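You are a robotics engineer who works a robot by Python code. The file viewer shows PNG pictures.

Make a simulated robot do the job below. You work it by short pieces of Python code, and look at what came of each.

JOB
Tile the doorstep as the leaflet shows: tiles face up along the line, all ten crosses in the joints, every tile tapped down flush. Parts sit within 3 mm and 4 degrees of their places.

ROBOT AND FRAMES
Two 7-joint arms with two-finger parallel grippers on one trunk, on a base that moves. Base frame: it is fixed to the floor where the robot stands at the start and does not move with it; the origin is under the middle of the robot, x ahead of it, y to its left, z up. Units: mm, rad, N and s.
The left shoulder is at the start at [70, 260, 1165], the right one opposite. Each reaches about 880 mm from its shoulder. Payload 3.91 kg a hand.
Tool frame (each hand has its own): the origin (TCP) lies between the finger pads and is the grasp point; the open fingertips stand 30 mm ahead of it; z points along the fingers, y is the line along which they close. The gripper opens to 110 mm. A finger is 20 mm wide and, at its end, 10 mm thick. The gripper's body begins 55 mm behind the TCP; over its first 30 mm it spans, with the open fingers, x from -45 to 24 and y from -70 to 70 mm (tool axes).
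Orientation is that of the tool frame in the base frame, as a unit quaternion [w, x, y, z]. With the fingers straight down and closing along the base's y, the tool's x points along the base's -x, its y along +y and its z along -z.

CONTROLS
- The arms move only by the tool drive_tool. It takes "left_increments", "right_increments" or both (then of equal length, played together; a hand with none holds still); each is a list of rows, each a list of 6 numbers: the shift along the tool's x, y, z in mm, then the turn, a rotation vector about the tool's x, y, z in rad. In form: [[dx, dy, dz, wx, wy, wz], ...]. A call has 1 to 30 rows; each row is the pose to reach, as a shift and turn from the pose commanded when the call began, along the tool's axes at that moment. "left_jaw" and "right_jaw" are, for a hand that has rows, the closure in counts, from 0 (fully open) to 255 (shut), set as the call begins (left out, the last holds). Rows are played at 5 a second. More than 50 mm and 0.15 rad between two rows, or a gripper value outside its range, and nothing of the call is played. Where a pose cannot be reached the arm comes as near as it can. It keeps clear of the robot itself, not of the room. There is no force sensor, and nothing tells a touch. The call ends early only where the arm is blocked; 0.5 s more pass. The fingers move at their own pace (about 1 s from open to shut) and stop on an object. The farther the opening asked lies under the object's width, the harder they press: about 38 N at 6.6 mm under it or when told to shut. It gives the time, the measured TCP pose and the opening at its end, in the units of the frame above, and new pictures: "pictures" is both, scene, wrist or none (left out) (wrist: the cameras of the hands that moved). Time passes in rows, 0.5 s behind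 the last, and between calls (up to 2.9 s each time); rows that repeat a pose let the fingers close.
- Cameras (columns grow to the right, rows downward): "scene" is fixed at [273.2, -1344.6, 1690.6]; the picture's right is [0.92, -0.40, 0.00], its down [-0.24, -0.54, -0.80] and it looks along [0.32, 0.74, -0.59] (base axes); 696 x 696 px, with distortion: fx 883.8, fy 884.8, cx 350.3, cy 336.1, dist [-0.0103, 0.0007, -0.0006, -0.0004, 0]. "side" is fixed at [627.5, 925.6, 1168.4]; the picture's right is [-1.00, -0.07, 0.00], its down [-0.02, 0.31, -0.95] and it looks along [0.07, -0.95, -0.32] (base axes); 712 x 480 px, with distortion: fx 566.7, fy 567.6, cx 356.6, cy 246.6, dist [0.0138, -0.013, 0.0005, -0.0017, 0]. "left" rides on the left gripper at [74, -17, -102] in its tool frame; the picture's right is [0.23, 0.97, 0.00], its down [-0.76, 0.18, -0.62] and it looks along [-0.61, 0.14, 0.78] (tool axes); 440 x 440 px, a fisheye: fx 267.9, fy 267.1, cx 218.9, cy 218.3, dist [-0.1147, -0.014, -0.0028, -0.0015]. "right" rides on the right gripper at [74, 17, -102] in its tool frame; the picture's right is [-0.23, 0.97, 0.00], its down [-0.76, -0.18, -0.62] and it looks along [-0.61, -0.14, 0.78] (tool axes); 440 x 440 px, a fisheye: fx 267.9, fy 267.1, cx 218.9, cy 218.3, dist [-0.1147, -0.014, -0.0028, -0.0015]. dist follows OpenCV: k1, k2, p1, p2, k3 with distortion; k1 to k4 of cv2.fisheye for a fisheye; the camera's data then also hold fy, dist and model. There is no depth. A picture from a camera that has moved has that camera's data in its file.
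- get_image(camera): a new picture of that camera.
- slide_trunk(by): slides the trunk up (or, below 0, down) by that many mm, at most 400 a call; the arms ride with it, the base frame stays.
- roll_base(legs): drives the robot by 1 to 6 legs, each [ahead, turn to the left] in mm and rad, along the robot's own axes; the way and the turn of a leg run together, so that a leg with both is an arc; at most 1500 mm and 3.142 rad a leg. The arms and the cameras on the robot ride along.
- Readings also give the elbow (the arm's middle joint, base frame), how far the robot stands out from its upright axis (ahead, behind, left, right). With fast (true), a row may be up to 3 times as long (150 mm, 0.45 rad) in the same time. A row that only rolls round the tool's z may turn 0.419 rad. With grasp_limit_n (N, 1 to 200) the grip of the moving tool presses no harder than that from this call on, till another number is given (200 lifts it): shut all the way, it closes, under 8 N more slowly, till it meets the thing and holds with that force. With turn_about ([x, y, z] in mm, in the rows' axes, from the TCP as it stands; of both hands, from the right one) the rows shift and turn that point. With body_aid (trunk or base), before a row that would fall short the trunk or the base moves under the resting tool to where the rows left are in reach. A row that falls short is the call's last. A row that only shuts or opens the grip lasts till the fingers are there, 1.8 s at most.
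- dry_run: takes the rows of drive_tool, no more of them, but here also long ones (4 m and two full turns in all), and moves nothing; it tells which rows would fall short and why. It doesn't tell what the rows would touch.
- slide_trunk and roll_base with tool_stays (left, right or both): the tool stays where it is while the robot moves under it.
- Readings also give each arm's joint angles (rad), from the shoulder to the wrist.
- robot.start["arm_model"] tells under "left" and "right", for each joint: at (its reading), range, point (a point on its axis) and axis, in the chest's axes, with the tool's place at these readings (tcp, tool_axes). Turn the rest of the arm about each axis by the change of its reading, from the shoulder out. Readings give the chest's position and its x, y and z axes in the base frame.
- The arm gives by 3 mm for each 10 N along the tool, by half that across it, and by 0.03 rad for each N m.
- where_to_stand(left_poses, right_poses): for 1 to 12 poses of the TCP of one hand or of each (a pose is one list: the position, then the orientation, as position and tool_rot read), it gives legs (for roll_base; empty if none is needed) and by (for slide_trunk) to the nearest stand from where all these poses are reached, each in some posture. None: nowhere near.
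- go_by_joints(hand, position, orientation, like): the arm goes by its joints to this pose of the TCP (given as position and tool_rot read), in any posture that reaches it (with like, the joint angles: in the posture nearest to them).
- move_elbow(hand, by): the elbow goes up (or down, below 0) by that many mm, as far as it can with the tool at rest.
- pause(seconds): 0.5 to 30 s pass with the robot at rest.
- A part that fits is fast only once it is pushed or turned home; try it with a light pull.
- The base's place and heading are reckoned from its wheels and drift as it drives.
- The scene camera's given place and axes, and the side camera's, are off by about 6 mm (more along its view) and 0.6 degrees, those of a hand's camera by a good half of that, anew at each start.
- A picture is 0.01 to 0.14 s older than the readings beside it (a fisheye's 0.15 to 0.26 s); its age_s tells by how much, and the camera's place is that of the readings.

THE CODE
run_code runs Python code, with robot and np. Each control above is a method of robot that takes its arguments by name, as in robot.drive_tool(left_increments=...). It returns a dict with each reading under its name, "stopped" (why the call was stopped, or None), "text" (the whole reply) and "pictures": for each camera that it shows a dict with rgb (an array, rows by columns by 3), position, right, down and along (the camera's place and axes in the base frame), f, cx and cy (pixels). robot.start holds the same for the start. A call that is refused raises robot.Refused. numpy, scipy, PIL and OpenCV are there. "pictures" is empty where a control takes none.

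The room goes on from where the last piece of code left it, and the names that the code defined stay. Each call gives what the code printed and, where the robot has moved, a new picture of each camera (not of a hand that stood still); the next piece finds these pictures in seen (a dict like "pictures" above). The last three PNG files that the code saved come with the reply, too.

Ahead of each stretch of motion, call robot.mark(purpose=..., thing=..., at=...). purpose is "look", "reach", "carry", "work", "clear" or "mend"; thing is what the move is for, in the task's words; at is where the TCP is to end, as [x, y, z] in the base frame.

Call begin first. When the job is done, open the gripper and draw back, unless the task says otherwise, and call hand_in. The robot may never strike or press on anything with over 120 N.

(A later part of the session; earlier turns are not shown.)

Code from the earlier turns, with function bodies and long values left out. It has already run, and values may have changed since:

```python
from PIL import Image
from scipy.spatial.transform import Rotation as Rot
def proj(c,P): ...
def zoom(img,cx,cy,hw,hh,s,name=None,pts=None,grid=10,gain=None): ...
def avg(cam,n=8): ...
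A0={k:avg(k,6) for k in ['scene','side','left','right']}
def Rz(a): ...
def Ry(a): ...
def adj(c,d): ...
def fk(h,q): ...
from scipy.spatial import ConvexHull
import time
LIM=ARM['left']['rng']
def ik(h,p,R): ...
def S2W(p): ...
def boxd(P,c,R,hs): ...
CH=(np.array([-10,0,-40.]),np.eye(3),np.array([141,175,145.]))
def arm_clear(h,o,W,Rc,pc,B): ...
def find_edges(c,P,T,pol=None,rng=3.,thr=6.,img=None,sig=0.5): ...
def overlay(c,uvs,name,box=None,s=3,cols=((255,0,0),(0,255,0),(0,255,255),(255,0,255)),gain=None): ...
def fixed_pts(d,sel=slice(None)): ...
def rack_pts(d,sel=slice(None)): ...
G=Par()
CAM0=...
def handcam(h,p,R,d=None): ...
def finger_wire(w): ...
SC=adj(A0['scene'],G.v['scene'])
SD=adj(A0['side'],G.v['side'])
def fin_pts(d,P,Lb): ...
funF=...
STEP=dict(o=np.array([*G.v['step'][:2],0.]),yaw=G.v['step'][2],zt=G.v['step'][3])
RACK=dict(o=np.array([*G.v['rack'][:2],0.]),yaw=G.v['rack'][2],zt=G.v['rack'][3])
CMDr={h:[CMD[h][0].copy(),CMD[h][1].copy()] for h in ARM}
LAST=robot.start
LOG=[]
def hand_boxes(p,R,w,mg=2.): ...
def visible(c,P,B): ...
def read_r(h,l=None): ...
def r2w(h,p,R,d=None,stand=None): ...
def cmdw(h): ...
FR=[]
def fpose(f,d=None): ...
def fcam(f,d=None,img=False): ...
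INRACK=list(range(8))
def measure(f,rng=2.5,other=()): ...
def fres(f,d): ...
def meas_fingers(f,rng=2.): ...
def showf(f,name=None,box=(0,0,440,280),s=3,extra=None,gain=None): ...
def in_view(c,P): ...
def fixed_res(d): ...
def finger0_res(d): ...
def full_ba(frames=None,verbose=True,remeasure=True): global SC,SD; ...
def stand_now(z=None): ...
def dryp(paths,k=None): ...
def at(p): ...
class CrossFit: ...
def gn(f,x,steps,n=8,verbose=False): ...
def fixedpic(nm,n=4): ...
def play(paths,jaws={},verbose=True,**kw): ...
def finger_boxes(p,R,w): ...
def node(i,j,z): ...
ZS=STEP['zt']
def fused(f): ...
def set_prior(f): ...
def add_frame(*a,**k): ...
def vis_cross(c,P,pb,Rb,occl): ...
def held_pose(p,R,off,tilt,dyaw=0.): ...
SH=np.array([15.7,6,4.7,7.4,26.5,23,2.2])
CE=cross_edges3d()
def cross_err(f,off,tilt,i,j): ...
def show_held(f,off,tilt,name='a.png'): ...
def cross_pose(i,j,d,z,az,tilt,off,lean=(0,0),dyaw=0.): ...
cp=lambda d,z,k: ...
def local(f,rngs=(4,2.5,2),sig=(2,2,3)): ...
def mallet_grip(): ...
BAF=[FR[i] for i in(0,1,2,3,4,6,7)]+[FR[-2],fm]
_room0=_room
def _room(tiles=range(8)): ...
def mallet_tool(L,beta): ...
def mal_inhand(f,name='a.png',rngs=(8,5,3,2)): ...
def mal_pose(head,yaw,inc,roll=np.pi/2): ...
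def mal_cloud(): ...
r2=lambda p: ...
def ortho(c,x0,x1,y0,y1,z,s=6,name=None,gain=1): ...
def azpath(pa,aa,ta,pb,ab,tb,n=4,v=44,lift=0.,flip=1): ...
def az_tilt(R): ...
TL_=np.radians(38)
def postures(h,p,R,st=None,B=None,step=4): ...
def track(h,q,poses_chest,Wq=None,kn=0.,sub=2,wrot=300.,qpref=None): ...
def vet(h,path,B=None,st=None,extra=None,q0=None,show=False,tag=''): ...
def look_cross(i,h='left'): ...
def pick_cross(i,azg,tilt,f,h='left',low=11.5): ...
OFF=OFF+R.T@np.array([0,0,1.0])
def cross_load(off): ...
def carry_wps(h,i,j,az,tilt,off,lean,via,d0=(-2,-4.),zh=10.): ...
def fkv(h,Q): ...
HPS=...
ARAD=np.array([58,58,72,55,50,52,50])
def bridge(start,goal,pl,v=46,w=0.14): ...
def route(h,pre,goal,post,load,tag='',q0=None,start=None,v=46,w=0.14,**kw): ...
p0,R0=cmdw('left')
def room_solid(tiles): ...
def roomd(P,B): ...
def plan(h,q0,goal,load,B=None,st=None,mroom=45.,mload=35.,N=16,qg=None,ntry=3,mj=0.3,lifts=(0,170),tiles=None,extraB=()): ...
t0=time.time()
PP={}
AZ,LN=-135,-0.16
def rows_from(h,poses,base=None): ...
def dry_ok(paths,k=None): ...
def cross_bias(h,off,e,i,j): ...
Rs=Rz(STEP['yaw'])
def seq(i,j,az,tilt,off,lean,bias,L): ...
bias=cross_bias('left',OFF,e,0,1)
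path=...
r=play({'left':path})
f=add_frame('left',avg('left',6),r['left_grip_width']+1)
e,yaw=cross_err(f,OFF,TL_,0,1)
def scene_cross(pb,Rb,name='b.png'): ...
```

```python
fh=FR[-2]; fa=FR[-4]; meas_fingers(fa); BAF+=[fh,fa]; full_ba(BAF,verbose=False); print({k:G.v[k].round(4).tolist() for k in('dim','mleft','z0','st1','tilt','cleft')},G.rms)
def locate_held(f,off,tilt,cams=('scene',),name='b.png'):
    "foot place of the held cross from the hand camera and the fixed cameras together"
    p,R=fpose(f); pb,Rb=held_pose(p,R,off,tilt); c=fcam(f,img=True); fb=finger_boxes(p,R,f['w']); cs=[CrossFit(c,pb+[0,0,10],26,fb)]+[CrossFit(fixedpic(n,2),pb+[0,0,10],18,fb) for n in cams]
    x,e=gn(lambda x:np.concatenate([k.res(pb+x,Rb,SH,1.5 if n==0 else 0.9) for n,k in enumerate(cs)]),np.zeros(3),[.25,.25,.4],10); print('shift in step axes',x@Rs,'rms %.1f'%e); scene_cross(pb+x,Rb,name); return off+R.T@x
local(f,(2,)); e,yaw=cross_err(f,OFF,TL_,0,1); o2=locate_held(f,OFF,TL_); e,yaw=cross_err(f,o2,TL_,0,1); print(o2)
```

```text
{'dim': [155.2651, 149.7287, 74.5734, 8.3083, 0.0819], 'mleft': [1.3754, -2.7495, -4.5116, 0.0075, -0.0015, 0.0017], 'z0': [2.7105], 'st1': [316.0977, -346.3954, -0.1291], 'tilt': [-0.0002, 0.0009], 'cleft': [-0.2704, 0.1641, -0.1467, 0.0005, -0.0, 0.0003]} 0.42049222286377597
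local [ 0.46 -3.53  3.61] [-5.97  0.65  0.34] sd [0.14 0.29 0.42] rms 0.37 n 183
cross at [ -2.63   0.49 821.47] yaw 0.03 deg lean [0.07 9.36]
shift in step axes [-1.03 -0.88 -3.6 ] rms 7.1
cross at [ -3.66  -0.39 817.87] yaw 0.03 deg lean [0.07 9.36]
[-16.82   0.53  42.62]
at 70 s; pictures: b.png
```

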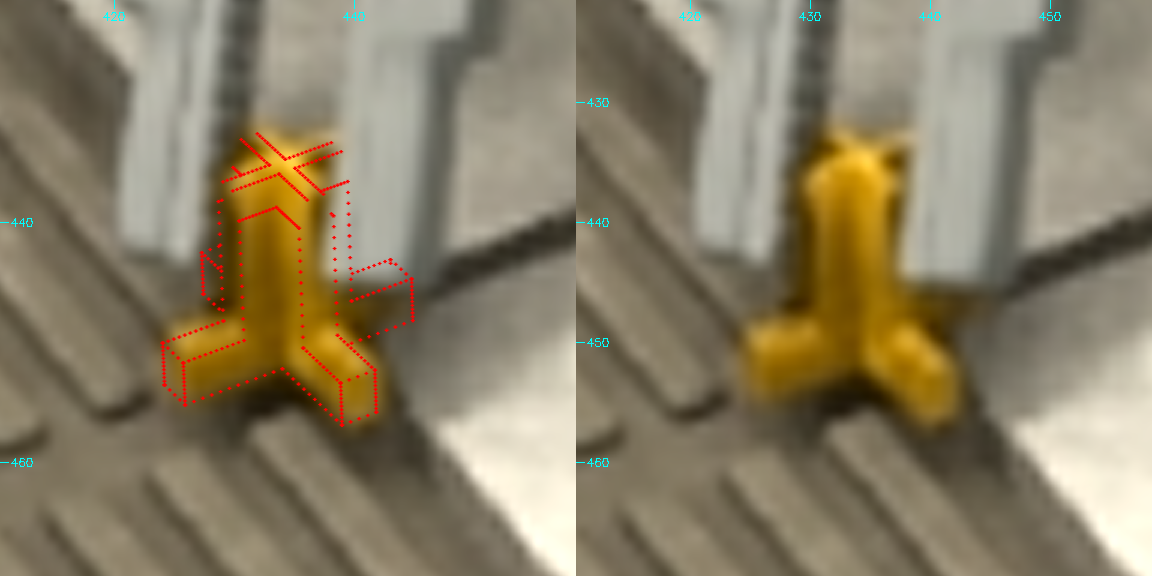

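```python
s2=fixedpic('side',4); p,R=fpose(f); pb,Rb=held_pose(p,R,OFF,TL_); u,v=proj(s2,pb+[0,0,10])[0].round(); ok=vis_cross(s2,CE,pb,Rb,[])
Image.fromarray(np.hstack([overlay(s2,[proj(s2,CE[ok]@Rb.T+pb),proj(s2,finger_wire(13.3)@R.T+p)],None,(u-18,v-22,u+18,v+14),16,gain=1),zoom(s2['rgb'],u,v-4,18,18,16,gain=1)])).save('a.png')
s1=fixedpic('scene',4); u,v=proj(s1,p)[0].round(); overlay(s1,[proj(s1,finger_wire(13.3)@R.T+p),proj(s1,fixed_pts(G.v))],'b.png',(u-35,v-40,u+35,v+40),12,gain=1)
c=fcam(f,img=True); P=fixed_pts(G.v); overlay(c,[proj(c,P[in_view(c,P)])],'c.png',(130,150,290,270),7,gain=1);
```

```text
at 70 s; pictures: a.png, b.png, c.png
```

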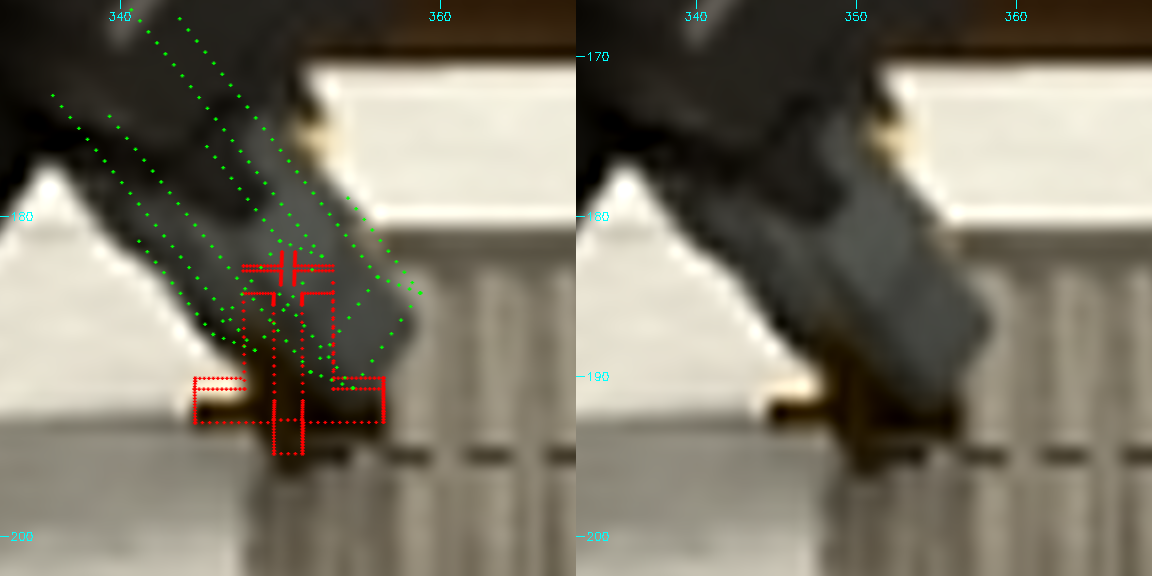

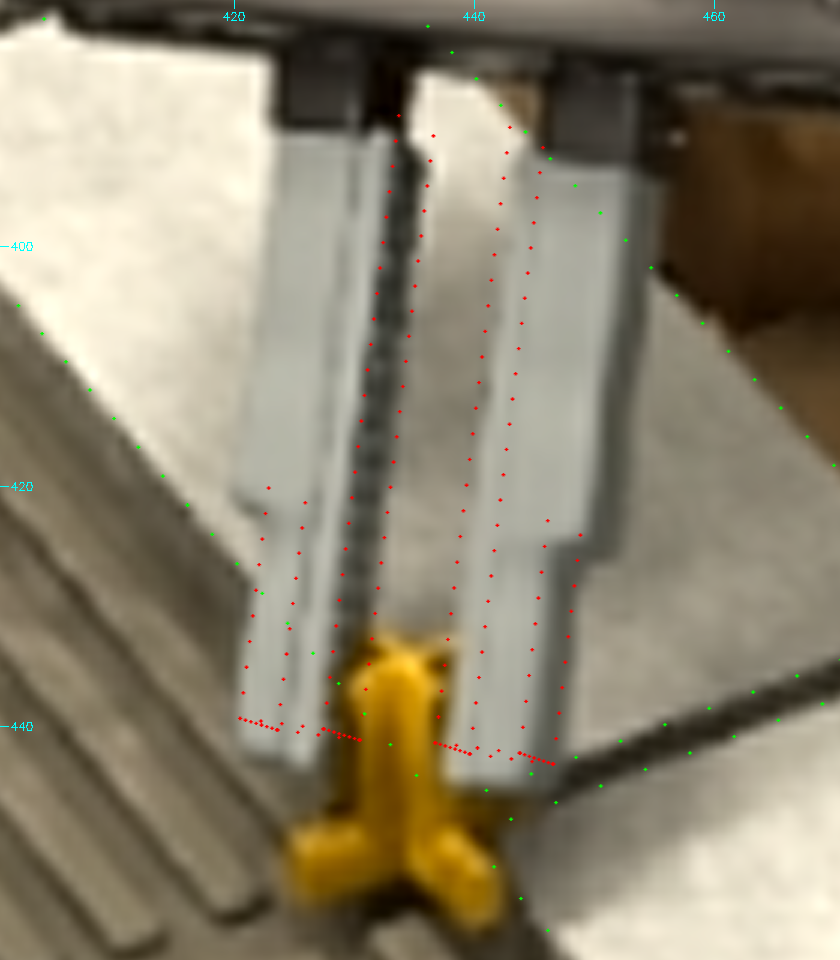

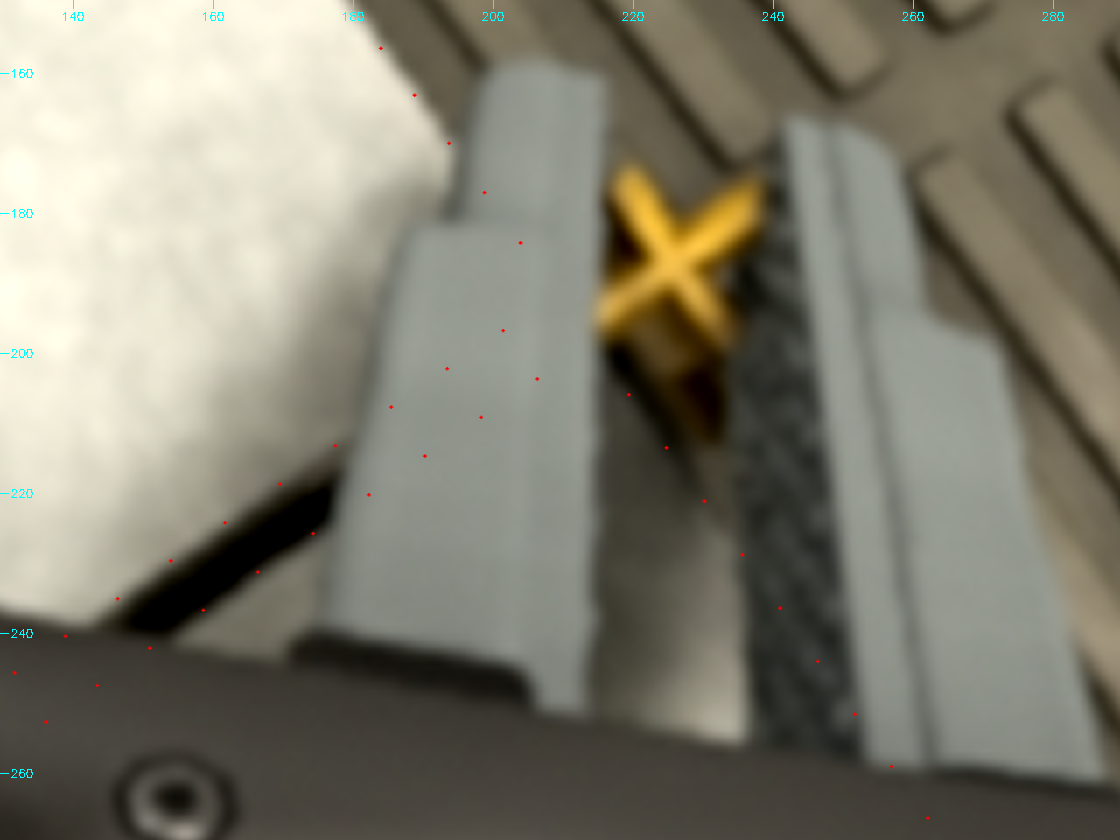

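```python
import inspect
names=[n for n,v in globals().items() if callable(v) and getattr(v,'__module__',None) in (None,'__main__',globals().get('__name__')) and not n.startswith('_')]
np.set_printoptions(precision=2,suppress=True,linewidth=160)
s1=fixedpic('scene',3); s2=fixedpic('side',3); cl=avg('left',3)
Image.fromarray(np.clip(s1['rgb'],0,255).astype(np.uint8)).save('a.png')
Image.fromarray(np.clip(s2['rgb'],0,255).astype(np.uint8)).save('b.png')
zoom(cl['rgb'],220,220,220,220,2,'c.png',grid=50)
print(AZ,TL_,OFF,LN,bias)
print(LAST['text'])
print(len(FR),len(BAF))
import time
```

```text
-135 0.6632251157578453 [-15.27   0.    39.14] -0.16 [ 1.35  0.4  -2.42]
t: 69.8
left_position: [737.5, -549.5, 856.0]
left_tool_rot: [-0.324, -0.36, 0.85, -0.206]
left_grip_width: 13.3
left_joint angles: [1.473, 0.054, -1.876, 1.44, -0.588, 0.396, -2.264]
left_elbow: [781.6, -169.2, 1125.6]
right_position: [469.6, -936.1, 981.3]
right_tool_rot: [-0.642, 0.658, -0.298, 0.257]
right_grip_width: 21.9
right_joint angles: [0.754, 1.831, -2.126, 1.693, 1.389, 1.059, 0.103]
right_elbow: [224.7, -986.2, 1214.1]
left joints allow a turn about the tool's z of: [1.222, -5.76]
trunk travel left (down, up): [-681.0, 259.0]
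robot x, y, heading: [302.0, -356.8, -0.135]
stands out: [572.0, 284.0, 326.0, 755.0]
chest position: [304.6, -359.5, 1170.8]
chest axes: [[0.9905, -0.1375, -0.0005], [0.1375, 0.9905, 0.0015], [0.0003, -0.0016, 1.0]]
32 11
at 70 s; pictures: a.png, b.png, c.png
```

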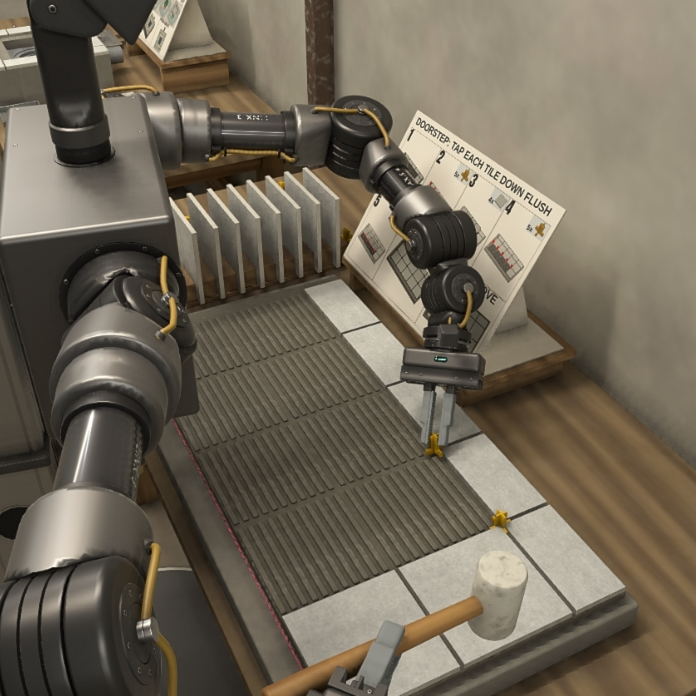

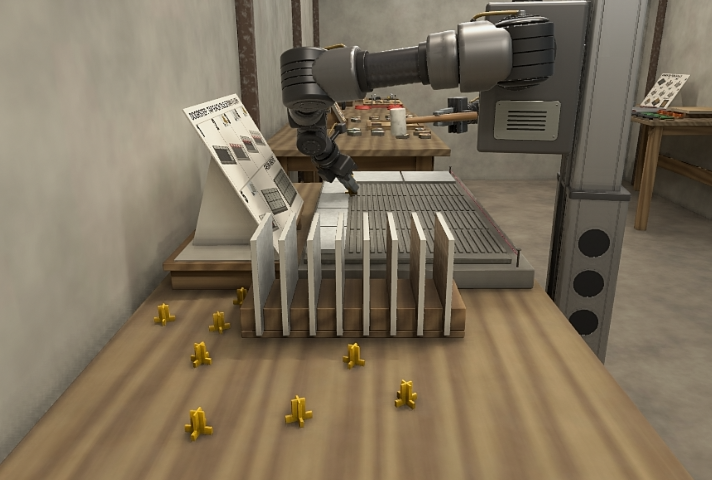

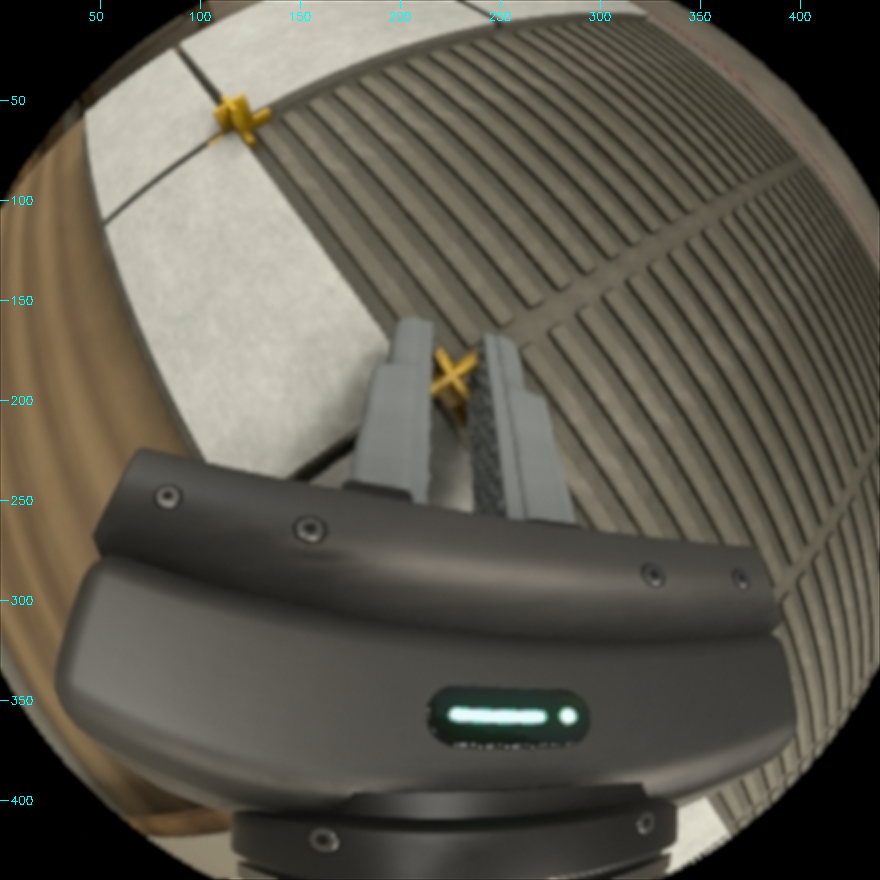

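```python
s1=fixedpic('scene',10); s2=fixedpic('side',10)
fcur=FR[-1]; print(fcur['log'],len(LOG)-1,fcur['h'],fcur['w'])
p,R=fpose(fcur); print('hand-cam pose',p,'reading',r2w('left',*read_r('left'))[0],'cmd',cmdw('left')[0])
pr,Rr=r2w('left',*read_r('left'))
ims=[]
for c,hw,s in((s1,45,9),(s2,27,15)):
    u,v=proj(c,p+R@[0,0,-5])[0].round()
    ims.append(np.hstack([overlay(c,[proj(c,finger_wire(13.8)@R.T+p)],None,(u-hw*2/3,v-hw,u+hw*2/3,v+hw),s,gain=1),zoom(c['rgb'],u,v,hw*2/3,hw,s,gain=1)]))
Image.fromarray(ims[0]).save('a.png'); Image.fromarray(ims[1]).save('b.png')
for f in FR: print(f['key'],f['h'],f['stand'],round(f['w'],1),f in BAF if False else any(f is b for b in BAF),'F' in f,fpose(f)[0],G.v[f['key']][:3])
```

```text
34 34 left 14.3
hand-cam pose [ 753.21 -532.97  859.77] reading [ 752.24 -534.22  858.5 ] cmd [ 752.75 -529.44  856.16]
f0 left 0 110 True False [ 518.39  358.01 1093.07] [ 0.35 -0.13  0.3 ]
f1 right 0 110 True False [ 367.05 -120.01 1084.35] [ 0.23 -0.69 -0.42]
f2 left 1 110 True True [ 879.28  -60.92 1092.09] [-0.47 -0.37 -0.45]
f3 right 1 110 True True [ 664.86 -512.37 1084.24] [-0.2   0.67 -0.36]
f4 right 1 41.4 True True [ 990.94 -566.85  839.7 ] [-0.07 -0.32 -0.19]
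f5 right 1 13.5 False False [ 994.08 -562.63  804.7 ] [-0.56  0.3  -0.69]
f6 right 1 14.5 True False [ 756.06 -710.19  872.41] [ 1.03  0.21 -0.45]
f7 right 1 14.5 True False [ 753.51 -709.13  865.86] [-0.19 -0.02  0.13]
f8 right 1 14.5 False False [ 752.83 -708.88  864.93] [-2.33 -0.01  4.61]
f9 right 1 14.5 False False [ 753.45 -708.8   864.96] [-1.71  0.07  4.34]
f10 right 1 14.5 False False [ 753.64 -709.    865.26] [-1.84  0.2  -0.36]
f11 right 1 14.5 False False [ 754.91 -710.78  865.2 ] [-1.9  -1.18  1.18]
f12 right 1 14.5 False False [ 754.74 -710.    865.09] [-1.43 -2.55  1.87]
f13 right 1 14.5 False False [ 754.83 -708.25  865.  ] [-1.12 -1.79  1.78]
f14 right 1 14.5 False False [ 746.58 -703.8   863.94] [-4.12  2.13  3.23]
f15 right 1 14.5 False False [ 747.67 -704.03  864.29] [-4.16  2.22  0.88]
f16 right 1 14.5 False False [ 748.84 -704.17  862.6 ] [-4.64  2.78  1.3 ]
f17 right 1 14.5 False False [ 754.66 -708.99  855.79] [-1.1  -0.04  1.96]
f18 right 1 14.5 False False [ 754.52 -708.9   855.81] [-1.24  0.04  5.68]
f19 right 1 14.5 False False [ 754.2  -709.01  856.96] [-1.55 -0.07 -1.87]
f20 right 1 14.2 False False [ 754.12 -709.11  855.82] [-1.64 -0.06 11.49]
f21 right 1 14.2 False False [ 754.77 -709.05  857.37] [-1.   -0.01 -2.46]
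f22 right 1 39.8 True False [ 753.39 -708.46  855.32] [-1.69  0.83  0.2 ]
f23 right 1 45.7 True True [ 918.43 -674.46  830.06] [ 0.41 -1.11 -0.68]
f24 right 1 22.0 False False [ 916.01 -673.32  791.79] [ 1.43 -1.2  -1.57]
f25 right 1 21.9 False False [ 914.2  -671.85  815.03] [-0.38  0.29 -3.33]
f26 right 1 21.9 False False [ 915.19 -672.9   860.13] [ 0.6  -0.74 -3.23]
f27 right 1 21.9 False False [ 488.23 -923.23  986.52] [-0.91  0.01 -1.53]
f28 left 1 42.2 True True [961.31 371.41 834.88] [ 0.8  -0.7   0.18]
f29 left 1 14.3 False False [959.75 372.34 802.64] [-0.3  -0.48 -0.06]
f30 left 1 14.3 True False [ 755.31 -537.05  866.89] [ 0.89 -0.09 -1.08]
f31 left 1 14.3 False False [ 753.21 -532.97  859.77] [ 0.46 -3.53  3.61]
at 70 s; pictures: a.png, b.png
```

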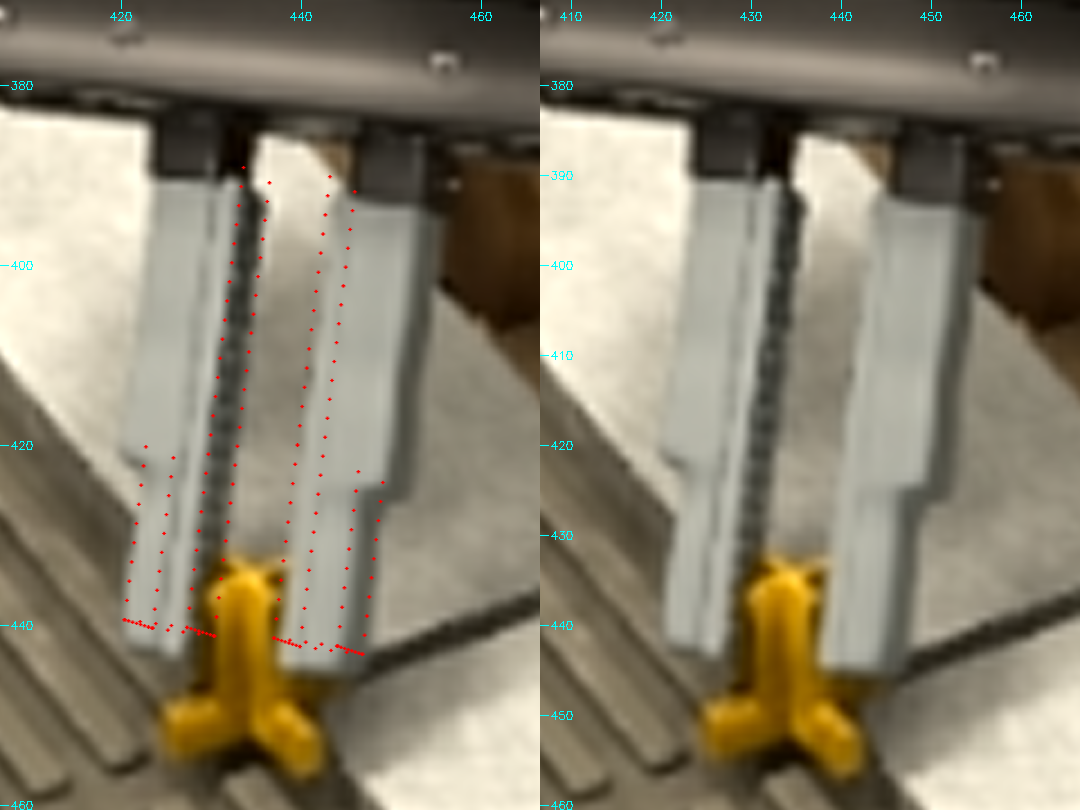

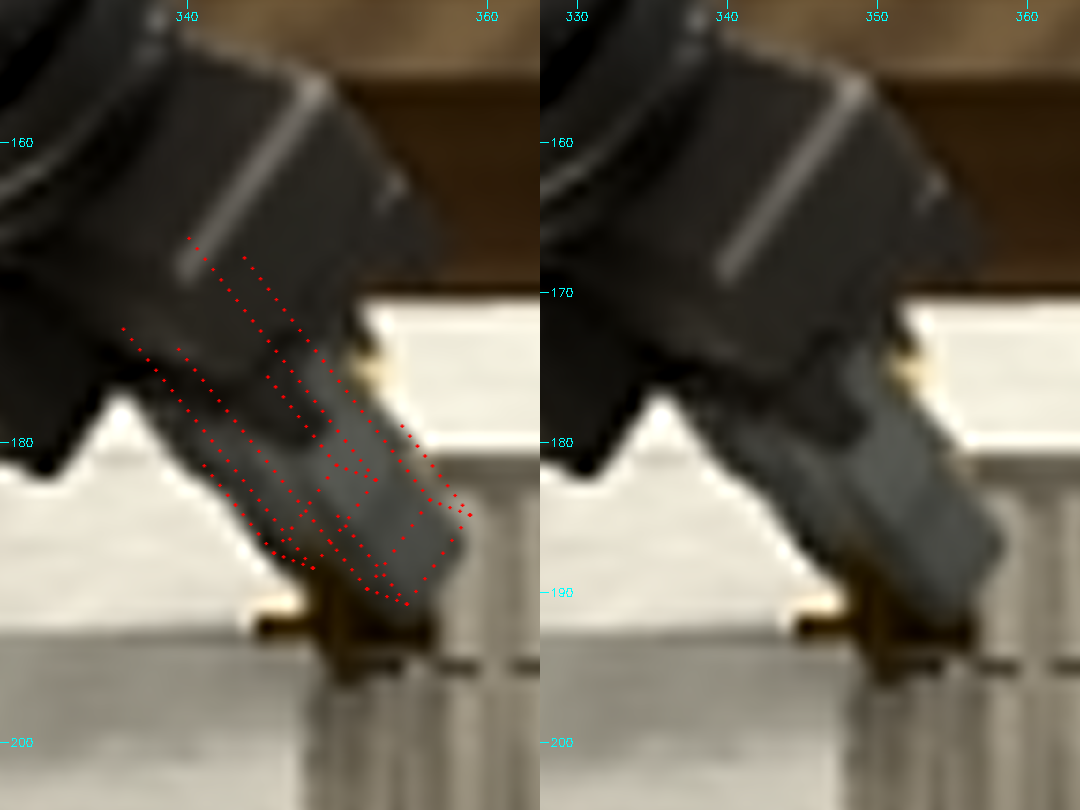

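```python
pr_,Rr_=r2w('right',*read_r('right'))
pm=np.mean([r2w('right',*read_r('right',l))[0] for l in LOG[-8:]],0); print(pr_,pm,cmdw('right')[0],fpose(FR[27])[0])
p2,R2=fpose(FR[27]); ims=[]
for c,hw,s in((s1,50,8),(s2,27,15)):
    u,v=proj(c,p2+R2@[0,0,-5])[0].round()
    ims.append(np.hstack([overlay(c,[proj(c,finger_wire(22.5)@R2.T+p2)],None,(u-hw,v-hw,u+hw,v+hw),s*0.8,gain=1),zoom(c['rgb'],u,v,hw,hw,s*0.8,gain=1)]))
Image.fromarray(ims[0]).save('a.png'); Image.fromarray(ims[1]).save('b.png')
cf=CrossFit(s1,node(0,0,822),18,[])
x,e=gn(lambda x:cf.res(node(0,0,0)+Rs@[x[0],x[1],0]+[0,0,x[2]],Rz(STEP['yaw']+x[3]),SH,0.9),[0,0,811.5,0],[.2,.2,.3,.02],12); print('cross00 free',x,e)
x,e=gn(lambda x:cf.res(node(0,0,0)+[0,0,x[0]],Rz(STEP['yaw']),SH,0.9),[811.5],[.3],12); print('cross00 z only',x,e)
scene_cross(node(0,0,x[0]),Rz(STEP['yaw']),'c.png')
print({k:G.pri[k] for k in ['mleft','cleft','z0','tilt','round','st1','scene']}); print(SH)
```

```text
[ 488.08 -923.56  985.01] [ 541.17 -891.32  971.15] [ 489.14 -923.24  988.05] [ 488.23 -923.23  986.52]
cross00 free [  0.35   0.21 812.09   0.03] 8.541194027961174
cross00 z only [812.55] 8.853021516554277
{'mleft': (array([0., 0., 0., 0., 0., 0.]), array([3.  , 3.  , 3.  , 0.01, 0.01, 0.01])), 'cleft': (array([0., 0., 0., 0., 0., 0.]), array([0.7, 0.7, 0.7, 0. , 0. , 0. ])), 'z0': (array([0.]), array([5.])), 'tilt': (array([0., 0.]), array([0., 0.])), 'round': (array([0.3, 0.5, 1. ]), array([1., 1., 1.])), 'st1': (array([ 319.  , -343.  ,   -0.14]), array([30.  , 30.  ,  0.05])), 'scene': (array([0., 0., 0., 0., 0., 0.]), array([4.  , 4.  , 6.  , 0.01, 0.01, 0.01]))}
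[15.7  6.   4.7  7.4 26.5 23.   2.2]
at 70 s; pictures: a.png, b.png, c.png
```

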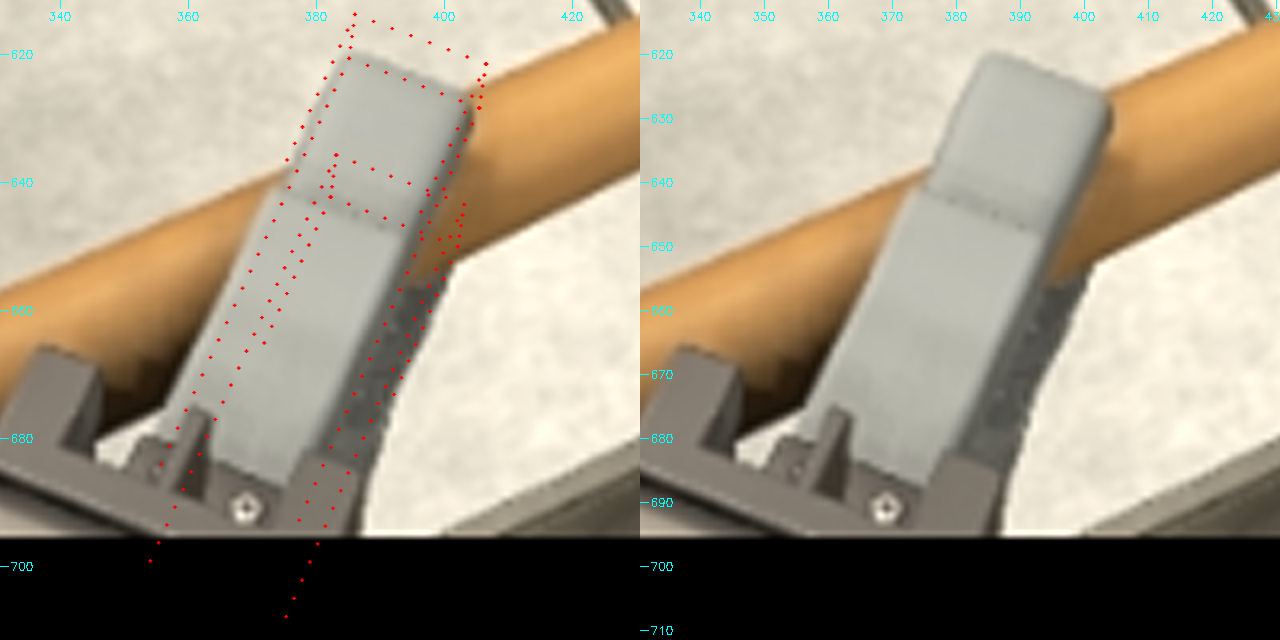

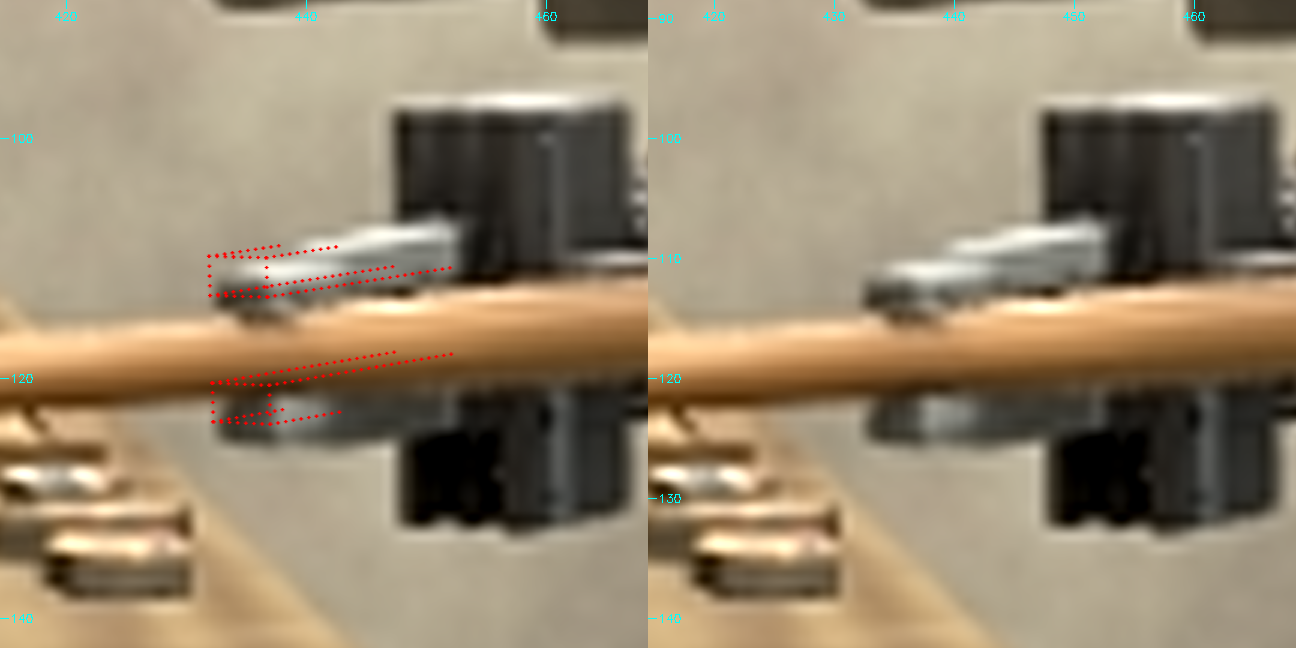

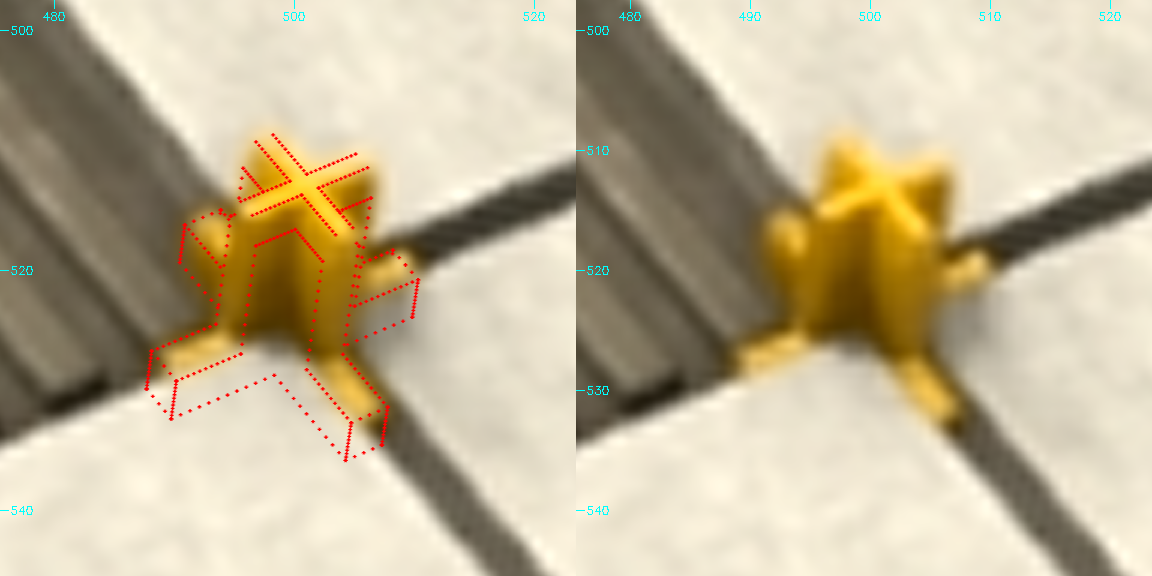

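```python
def box_sil(o,cen,half,r,n=7,mg=3.):
    "silhouette points (box axes) of a box with rounded edges seen from o; gives points, tangents, outward normals"
    P=[];T=[];N=[];I=np.eye(3)
    for a in range(3):
        b,c=[k for k in range(3) if k!=a]
        for sb in(-1,1):
            for sc in(-1,1):
                e=cen+sb*half[b]*I[b]+sc*half[c]*I[c]; d=o-e; d[a]=0
                if (d[b]*sb)*(d[c]*sc)>=0: continue
                m=np.cross(I[a],d); m/=np.linalg.norm(m); m*=np.sign(m@(sb*I[b]+sc*I[c])); e=e-r*(sb*I[b]+sc*I[c])+r*m
                L=half[a]-mg; k=max(1,int(2*L/2.5)+1)
                for t in (np.linspace(-L,L,k) if k>1 else [0]): P.append(e+t*I[a]);T.append(I[a]);N.append(m)
    return np.array(P),np.array(T),np.array(N)
def finger_sil(c,p,R,w,r=1.3):
    o=(c['position']-p)@R; out=[]
    for s in(-1,1):
        P,T,N=box_sil(o,np.array([0,s*(w/2+5),14.]),np.array([10,5,16.]),r); k=P[:,2]>8; P,T,N=P[k],T[k],N[k]
        B=[(p+R@[0,-s*(w/2+5),14],R,np.array([11,6,17.]))]+[(p+R@[0,t*(w/2+8),-25],R,np.array([11,9,29])) for t in(-1,1)]+hand_boxes(p,R,w)[:1]
        k=visible(c,P@R.T+p,B); out.append((P[k],T[k],N[k]))
    return [np.vstack(x) for x in zip(*out)]
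def meas_fixed_fingers(f,pics,shift=np.zeros(3),rng=1.5,name=None,drop=None):
    p,R=fpose(f); p=p+shift; f['X']={}; ims=[]
    for nm,c0 in pics.items():
        c=adj(A0[nm],G.v[nm]); c['rgb']=c0['rgb']; c.pop('g',None); P,T,N=finger_sil(c,p,R,f['w'])
        ok,uv,n,b=find_edges(c,P@R.T+p,T@R.T,None,rng=rng,thr=7)
        if drop is not None: ok&=~drop(nm,P,uv)
        f['X'][nm]=(P[ok],uv[ok],n[ok]); u,v=proj(c,p+R@[0,0,15])[0].round(); hw=(30 if f['h']=='right' else 22) if nm=='scene' else 12
        ims.append(overlay(c,[proj(c,P@R.T+p),uv[ok]],None,(u-hw,v-hw,u+hw,v+hw),300/hw,gain=1))
    if name: Image.fromarray(np.hstack(ims)).save(name)
def xres(f,d):
    p,R=fpose(f,d); return [((proj(adj(A0[nm],d[nm]),P@R.T+p)-uv)*n).sum(1)/0.35 for nm,(P,uv,n) in f.get('X',{}).items() if len(P)]
fR=add_frame('right',avg('right',6),22.6); fL=FR[31]
pics={'scene':s1,'side':s2}
meas_fixed_fingers(fL,pics,np.array([-1.1,-0.9,-3.2]),name='a.png')
meas_fixed_fingers(fR,pics,np.array([0,0,-4.]),name='b.png')
print(fpose(fR)[0],fused(fR),fused(fL))
```

```text
[ 488.25 -923.88  986.11] (array([-1.01, -0.45, -3.04]), array([-1.63, -2.04, -3.44]), array([ 0.,  0., -0.]), array([0.  , 0.01, 0.  ])) (array([ 0.1 , -4.81,  2.34]), array([ 1.92, -4.89,  2.38]), array([-0.01, -0.  , -0.  ]), array([-0.01,  0.  , -0.  ]))
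at 70 s; pictures: a.png, b.png
```

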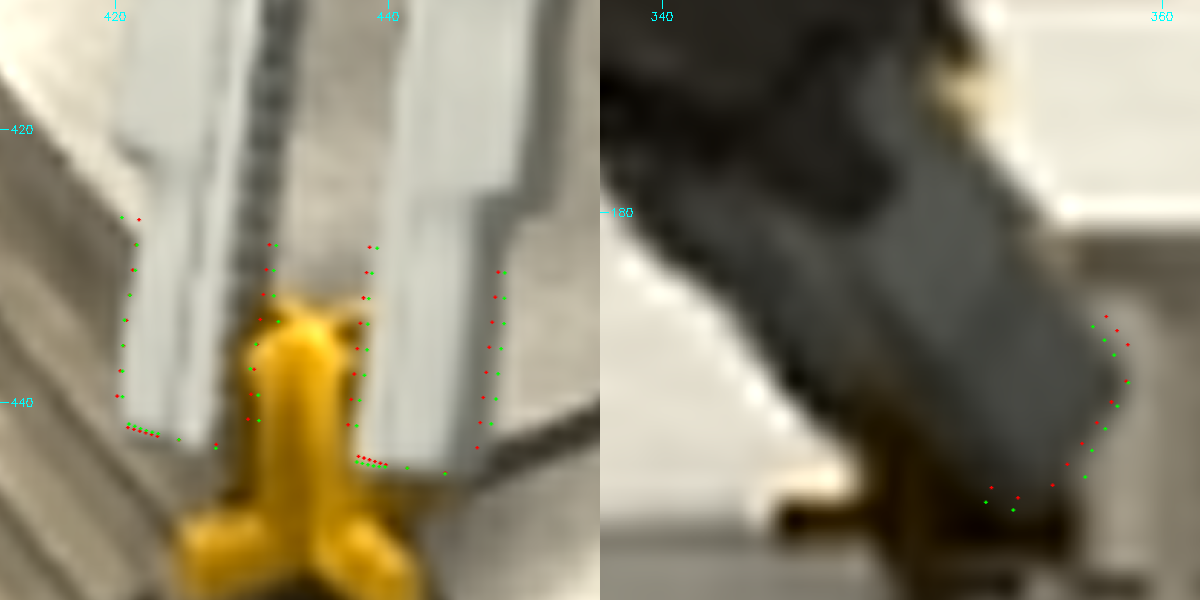

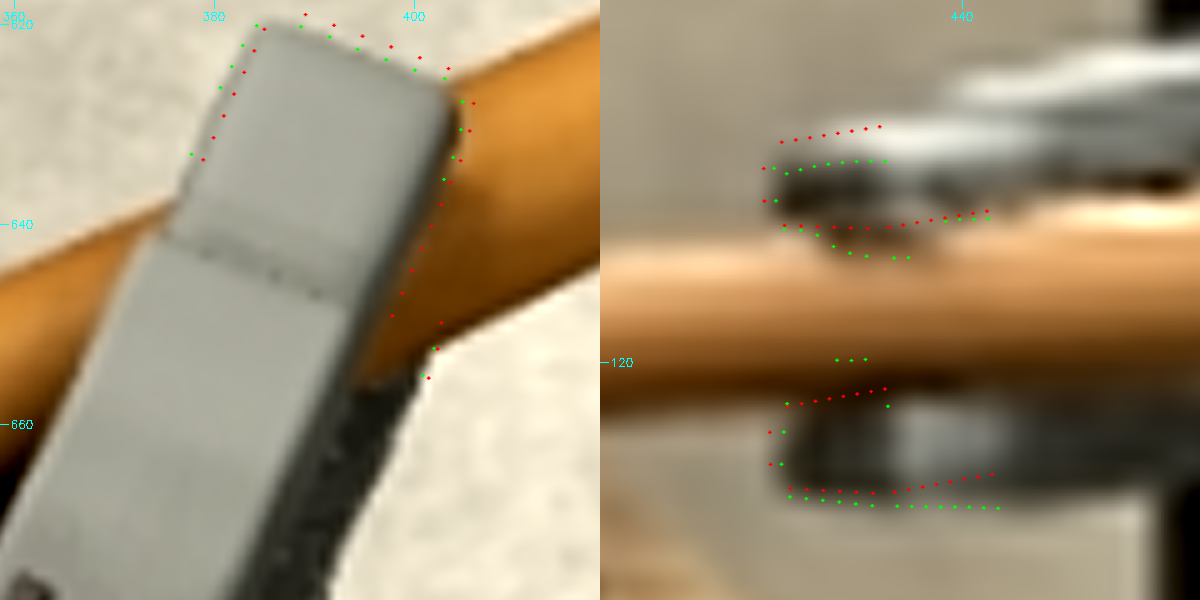

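```python
import copy
GV_BACK=copy.deepcopy(G.v); PRI_BACK=copy.deepcopy(G.pri)
meas_fixed_fingers(fL,pics,np.array([-1.1,-0.9,-3.2]),drop=lambda nm,P,uv:((nm=='scene')&(uv[:,0]>428)&(uv[:,0]<439)&(uv[:,1]>432.5)&(uv[:,1]<443))|((nm=='scene')&(uv[:,1]<427))|((nm=='side')&(uv[:,1]>190.8)))
meas_fixed_fingers(fR,pics,np.array([-.5,0,-5.]),drop=lambda nm,P,uv:(nm=='side')&~((uv[:,0]<433.2)&((uv[:,1]<114)|(uv[:,1]>122.3))|(uv[:,1]>124.2)))
for f in (fL,fR):
    a,b,c_,d_=fused(f); Rs_=Rz(G.v['st1'][2]); G.pri[f['key']]=(np.r_[Rs_@(a+b)/2,Rs_@(c_+d_)/2],np.array([.6,.6,.6,.002,.002,.002]))
measure(fR,3); print(fR['E'][0].sum(),fR['E'][3].sum())
def ba2(frames,verbose=True,remeasure=True,extra=lambda d:[],keys2=()):
    if remeasure:
        for f in frames: measure(f,2.)
    keys=['dim','rack','scene','side','mleft','mright','round','z0','tilt','cleft','cright','biasleft','biasright']+list(keys2)+['st%d'%s for s in sorted({f['stand'] for f in frames})]+[f['key'] for f in frames]
    G.solve(lambda d:fixed_res(d)+finger0_res(d)+sum([fres(f,d)+xres(f,d) for f in frames],[])+extra(d),keys,nfev=8)
    global SC,SD; SC=adj(A0['scene'],G.v['scene']);SD=adj(A0['side'],G.v['side'])
    if verbose:
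        with np.printoptions(precision=4):
            for k in keys: print(k,G.v[k],G.sd[k] if k[0]!='f' else G.pri[k][0][:3])
        print('rms',G.rms)
ba2(BAF+[fL,fR])
for f in (fL,fR): print([ (round(r.mean(),2),round(r.std(),2)) for r in xres(f,G.v)],fpose(f)[0])
for f in BAF:
    if 'F' in f:
        r=fres(f,G.v)[-1]*0.9; P,Lb,uv,n=f['F']; print(f['key'],f['h'],f['w'],[(s,l,round(float(r[(Lb==l)&(np.sign(P[:,1])==s)].mean()),2)) for s in(-1,1) for l in range(4) if ((Lb==l)&(np.sign(P[:,1])==s)).any()])
```

```text
333 0
dim [155.2905 149.7749  74.5289   8.311    0.0816] [0.1218 0.1225 0.0718 0.0441 0.1488]
rack [549.3197  84.6127   0.0694 922.1252  40.0411] [0.2137 0.6673 0.0006 0.2516 0.034 ]
scene [ 6.2274 -0.6784  1.2922  0.0033  0.0017  0.0075] [0.4677 0.5231 0.7576 0.0002 0.0003 0.0001]
side [-5.4163  1.9563 -1.3303  0.0034 -0.001   0.0026] [0.3533 1.3495 0.5809 0.0003 0.0006 0.0002]
mleft [ 0.7886 -2.5469 -6.1591  0.0079 -0.0003  0.0027] [0.3142 0.2239 0.2858 0.0013 0.0016 0.0013]
mright [-4.4968  2.8186  2.816  -0.0031 -0.0004  0.0033] [0.2656 0.1422 0.2339 0.0008 0.0011 0.001 ]
round [0.1611 1.5006 1.325 ] [0.2148 0.4589 0.176 ]
z0 [2.3796] [0.5863]
tilt [-0.0004 -0.0001] [0.0009 0.0011]
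cleft [-0.2627 -0.1942 -0.9959 -0.      0.0001  0.0001] [0.5432 0.5479 0.5475 0.0008 0.0009 0.0009]
cright [ 0.2281  0.1677  1.0426 -0.0005 -0.0006 -0.    ] [0.5438 0.5466 0.5474 0.0008 0.0009 0.0009]
biasleft [0.2051 0.2858] [0.0278 0.0502]
biasright [ 0.0947 -0.    ] [0.0193 0.3   ]
st0 [-1.6773 -1.2396  0.0074] [0.8932 1.6534 0.0016]
st1 [ 315.5114 -347.0371   -0.1278] [0.5816 0.716  0.001 ]
f0 [ 0.4003 -0.0653  0.2809  0.0004 -0.0004  0.0005] [ 0.3324 -0.1816 -0.0048]
f1 [ 0.1758 -0.7536 -0.3537  0.0002 -0.0004 -0.0014] [ 0.2605 -0.625  -0.3637]
f2 [ 0.0314 -0.107  -0.5976 -0.0006 -0.0013 -0.0006] [ 0.0236 -0.1945 -0.501 ]
f3 [-0.6544  0.797  -0.1164 -0.0009  0.0011 -0.0007] [-0.4586  0.069  -0.0648]
f4 [-0.0679 -0.3196 -0.1949  0.0015  0.0037  0.0015] [ 0.0321 -0.3129 -0.3865]
f6 [ 1.4186  0.2006 -0.098  -0.0047  0.0001 -0.0024] [ 0.3807  0.3848 -0.6146]
f7 [ 0.2026 -0.0212  0.4815 -0.005   0.0007 -0.0026] [-0.5362  0.5279  0.2446]
f22 [-1.3043  0.831   0.5552  0.0016  0.0013  0.0031] [-0.8689 -0.0369 -0.138 ]
f23 [ 0.4202 -1.3878 -0.4088 -0.001   0.0009  0.0029] [ 0.591  -0.3134 -0.548 ]
f30 [ 0.5404 -0.6661 -1.1278  0.0045  0.0024  0.0018] [ 0.545  -0.3191 -0.6384]
f28 [ 0.8041 -0.6987  0.1769 -0.0007 -0.0003 -0.0025] [ 0.8041 -0.6987  0.1769]
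f31 [ 0.0469 -4.8322  2.0622 -0.0098  0.0003  0.0003] [ 0.3804 -4.9359  2.3617]
f32 [-2.3996 -0.4805 -4.9701  0.0024  0.0098  0.0024] [-1.4677 -1.0636 -3.2361]
rms 0.589118036258732
[(np.float64(0.07), np.float64(0.9)), (np.float64(-1.97), np.float64(0.61))] [ 752.32 -534.8   857.2 ]
[(np.float64(-0.89), np.float64(1.79)), (np.float64(2.04), np.float64(1.38))] [ 486.87 -923.79  983.18]
f2 left 110 [(-1, 0, 0.15), (-1, 1, 0.86), (-1, 2, 0.62), (-1, 3, 0.2), (1, 0, -0.15), (1, 1, -1.02), (1, 3, 0.27)]
f3 right 110 [(-1, 0, -0.41), (-1, 1, -0.6), (-1, 2, -0.19), (-1, 3, -0.92), (1, 0, 0.11), (1, 1, 0.15), (1, 2, 0.25), (1, 3, 0.3)]
f4 right 41.4 [(-1, 0, 0.72), (-1, 1, 0.38), (-1, 2, -0.08), (-1, 3, -0.1), (1, 0, 0.48), (1, 1, -0.14), (1, 2, -0.03), (1, 3, -2.27)]
f23 right 45.7 [(-1, 0, 0.52), (-1, 1, 0.44), (-1, 2, -0.29), (-1, 3, 0.31), (1, 0, 0.15), (1, 1, -0.15), (1, 2, 0.09), (1, 3, -0.8)]
f28 left 42.2 [(-1, 0, -0.65), (-1, 1, -0.76), (-1, 2, 0.56), (1, 0, -0.79)]
at 70 s; pictures: none, as the robot has not moved
```

```python
G.add('fdep',np.zeros(2),[3.,3.])
def mfing(d,h):
    m=d['m'+h].copy(); u=np.array([0,0,20.])-CAM0[h]['p']; m[:3]+=u/np.linalg.norm(u)*d['fdep'][0 if h=='left' else 1]; return m
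_fres_old=fres
def fres(f,d):
    ok,uv,n,ok2,uv2,n2=f['E']; c=fcam(f,d); b=d['bias'+f['h']][0]; r=[]
    if ok.any(): r.append((((proj(c,fixed_pts(d,ok))-uv)*n).sum(1)-b)/0.5)
    if ok2.any(): r.append((((proj(c,rack_pts(d,ok2))-uv2)*n2).sum(1)-d['bias'+f['h']][1])/0.7)
    if 'F' in f:
        P,Lb,uv,n=f['F']; r.append(((proj(handcam(f['h'],np.zeros(3),np.eye(3),mfing(d,f['h'])),fin_pts(d,P,Lb))-uv)*n).sum(1)/0.9)
    return r or [np.zeros(1)]
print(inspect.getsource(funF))
def finger0_res(d):
    d=dict(d); ml,mr=mfing(d,'left'),mfing(d,'right'); d['mleft'],d['mright']=ml,mr; return [a/1.5 for a in funF(d)]
ba2(BAF+[fL,fR],keys2=['fdep'])
for f in (fL,fR): print([ (round(r.mean(),2),round(r.std(),2)) for r in xres(f,G.v)],fpose(f)[0])
```

```text
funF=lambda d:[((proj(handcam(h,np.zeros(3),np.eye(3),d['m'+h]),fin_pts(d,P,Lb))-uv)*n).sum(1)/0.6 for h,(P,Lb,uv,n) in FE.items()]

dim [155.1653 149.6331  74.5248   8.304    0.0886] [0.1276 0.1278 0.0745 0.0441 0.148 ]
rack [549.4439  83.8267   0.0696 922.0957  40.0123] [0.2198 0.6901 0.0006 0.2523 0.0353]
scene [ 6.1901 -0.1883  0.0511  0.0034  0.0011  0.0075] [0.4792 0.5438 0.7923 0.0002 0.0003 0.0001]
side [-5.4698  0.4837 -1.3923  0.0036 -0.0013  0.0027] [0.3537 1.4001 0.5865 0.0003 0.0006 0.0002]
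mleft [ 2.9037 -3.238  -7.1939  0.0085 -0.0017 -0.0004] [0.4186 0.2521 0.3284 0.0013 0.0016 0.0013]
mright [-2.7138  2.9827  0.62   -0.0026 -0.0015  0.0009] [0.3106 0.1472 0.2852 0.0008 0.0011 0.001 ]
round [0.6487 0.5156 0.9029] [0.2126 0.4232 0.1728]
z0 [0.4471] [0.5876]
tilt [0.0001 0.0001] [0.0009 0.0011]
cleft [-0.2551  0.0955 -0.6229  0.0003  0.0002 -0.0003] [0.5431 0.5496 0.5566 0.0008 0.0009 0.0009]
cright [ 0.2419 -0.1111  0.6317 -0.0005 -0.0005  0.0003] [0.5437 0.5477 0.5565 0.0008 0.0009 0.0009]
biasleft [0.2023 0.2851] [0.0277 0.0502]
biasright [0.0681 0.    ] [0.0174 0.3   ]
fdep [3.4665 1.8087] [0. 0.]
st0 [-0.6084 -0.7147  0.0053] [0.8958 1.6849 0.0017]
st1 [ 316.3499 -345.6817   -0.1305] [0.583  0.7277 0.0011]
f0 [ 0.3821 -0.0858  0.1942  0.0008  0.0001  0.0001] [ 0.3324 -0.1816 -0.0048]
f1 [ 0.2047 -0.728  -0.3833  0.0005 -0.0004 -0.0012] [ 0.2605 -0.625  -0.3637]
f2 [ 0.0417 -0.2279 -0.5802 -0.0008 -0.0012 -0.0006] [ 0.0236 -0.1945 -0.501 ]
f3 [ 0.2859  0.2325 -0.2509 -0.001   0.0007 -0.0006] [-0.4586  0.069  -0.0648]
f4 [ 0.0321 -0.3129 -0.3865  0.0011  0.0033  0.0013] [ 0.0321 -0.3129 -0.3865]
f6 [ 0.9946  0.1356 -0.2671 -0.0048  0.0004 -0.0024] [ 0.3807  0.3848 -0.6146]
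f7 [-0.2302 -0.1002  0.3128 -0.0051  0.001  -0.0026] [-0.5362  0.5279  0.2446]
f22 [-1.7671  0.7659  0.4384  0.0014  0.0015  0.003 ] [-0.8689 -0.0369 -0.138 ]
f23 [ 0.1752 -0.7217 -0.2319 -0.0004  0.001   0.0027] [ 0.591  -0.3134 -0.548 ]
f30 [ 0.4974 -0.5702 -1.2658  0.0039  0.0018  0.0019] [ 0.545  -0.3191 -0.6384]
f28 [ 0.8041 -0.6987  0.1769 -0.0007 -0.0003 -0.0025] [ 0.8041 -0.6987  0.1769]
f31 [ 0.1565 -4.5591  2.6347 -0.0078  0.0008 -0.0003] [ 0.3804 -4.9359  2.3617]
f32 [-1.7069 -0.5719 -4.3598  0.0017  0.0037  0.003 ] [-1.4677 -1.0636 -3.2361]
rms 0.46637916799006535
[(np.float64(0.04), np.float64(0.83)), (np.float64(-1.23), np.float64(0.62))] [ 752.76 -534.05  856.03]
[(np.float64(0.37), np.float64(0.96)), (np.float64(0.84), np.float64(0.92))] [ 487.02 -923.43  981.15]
at 70 s; pictures: none, as the robot has not moved
```

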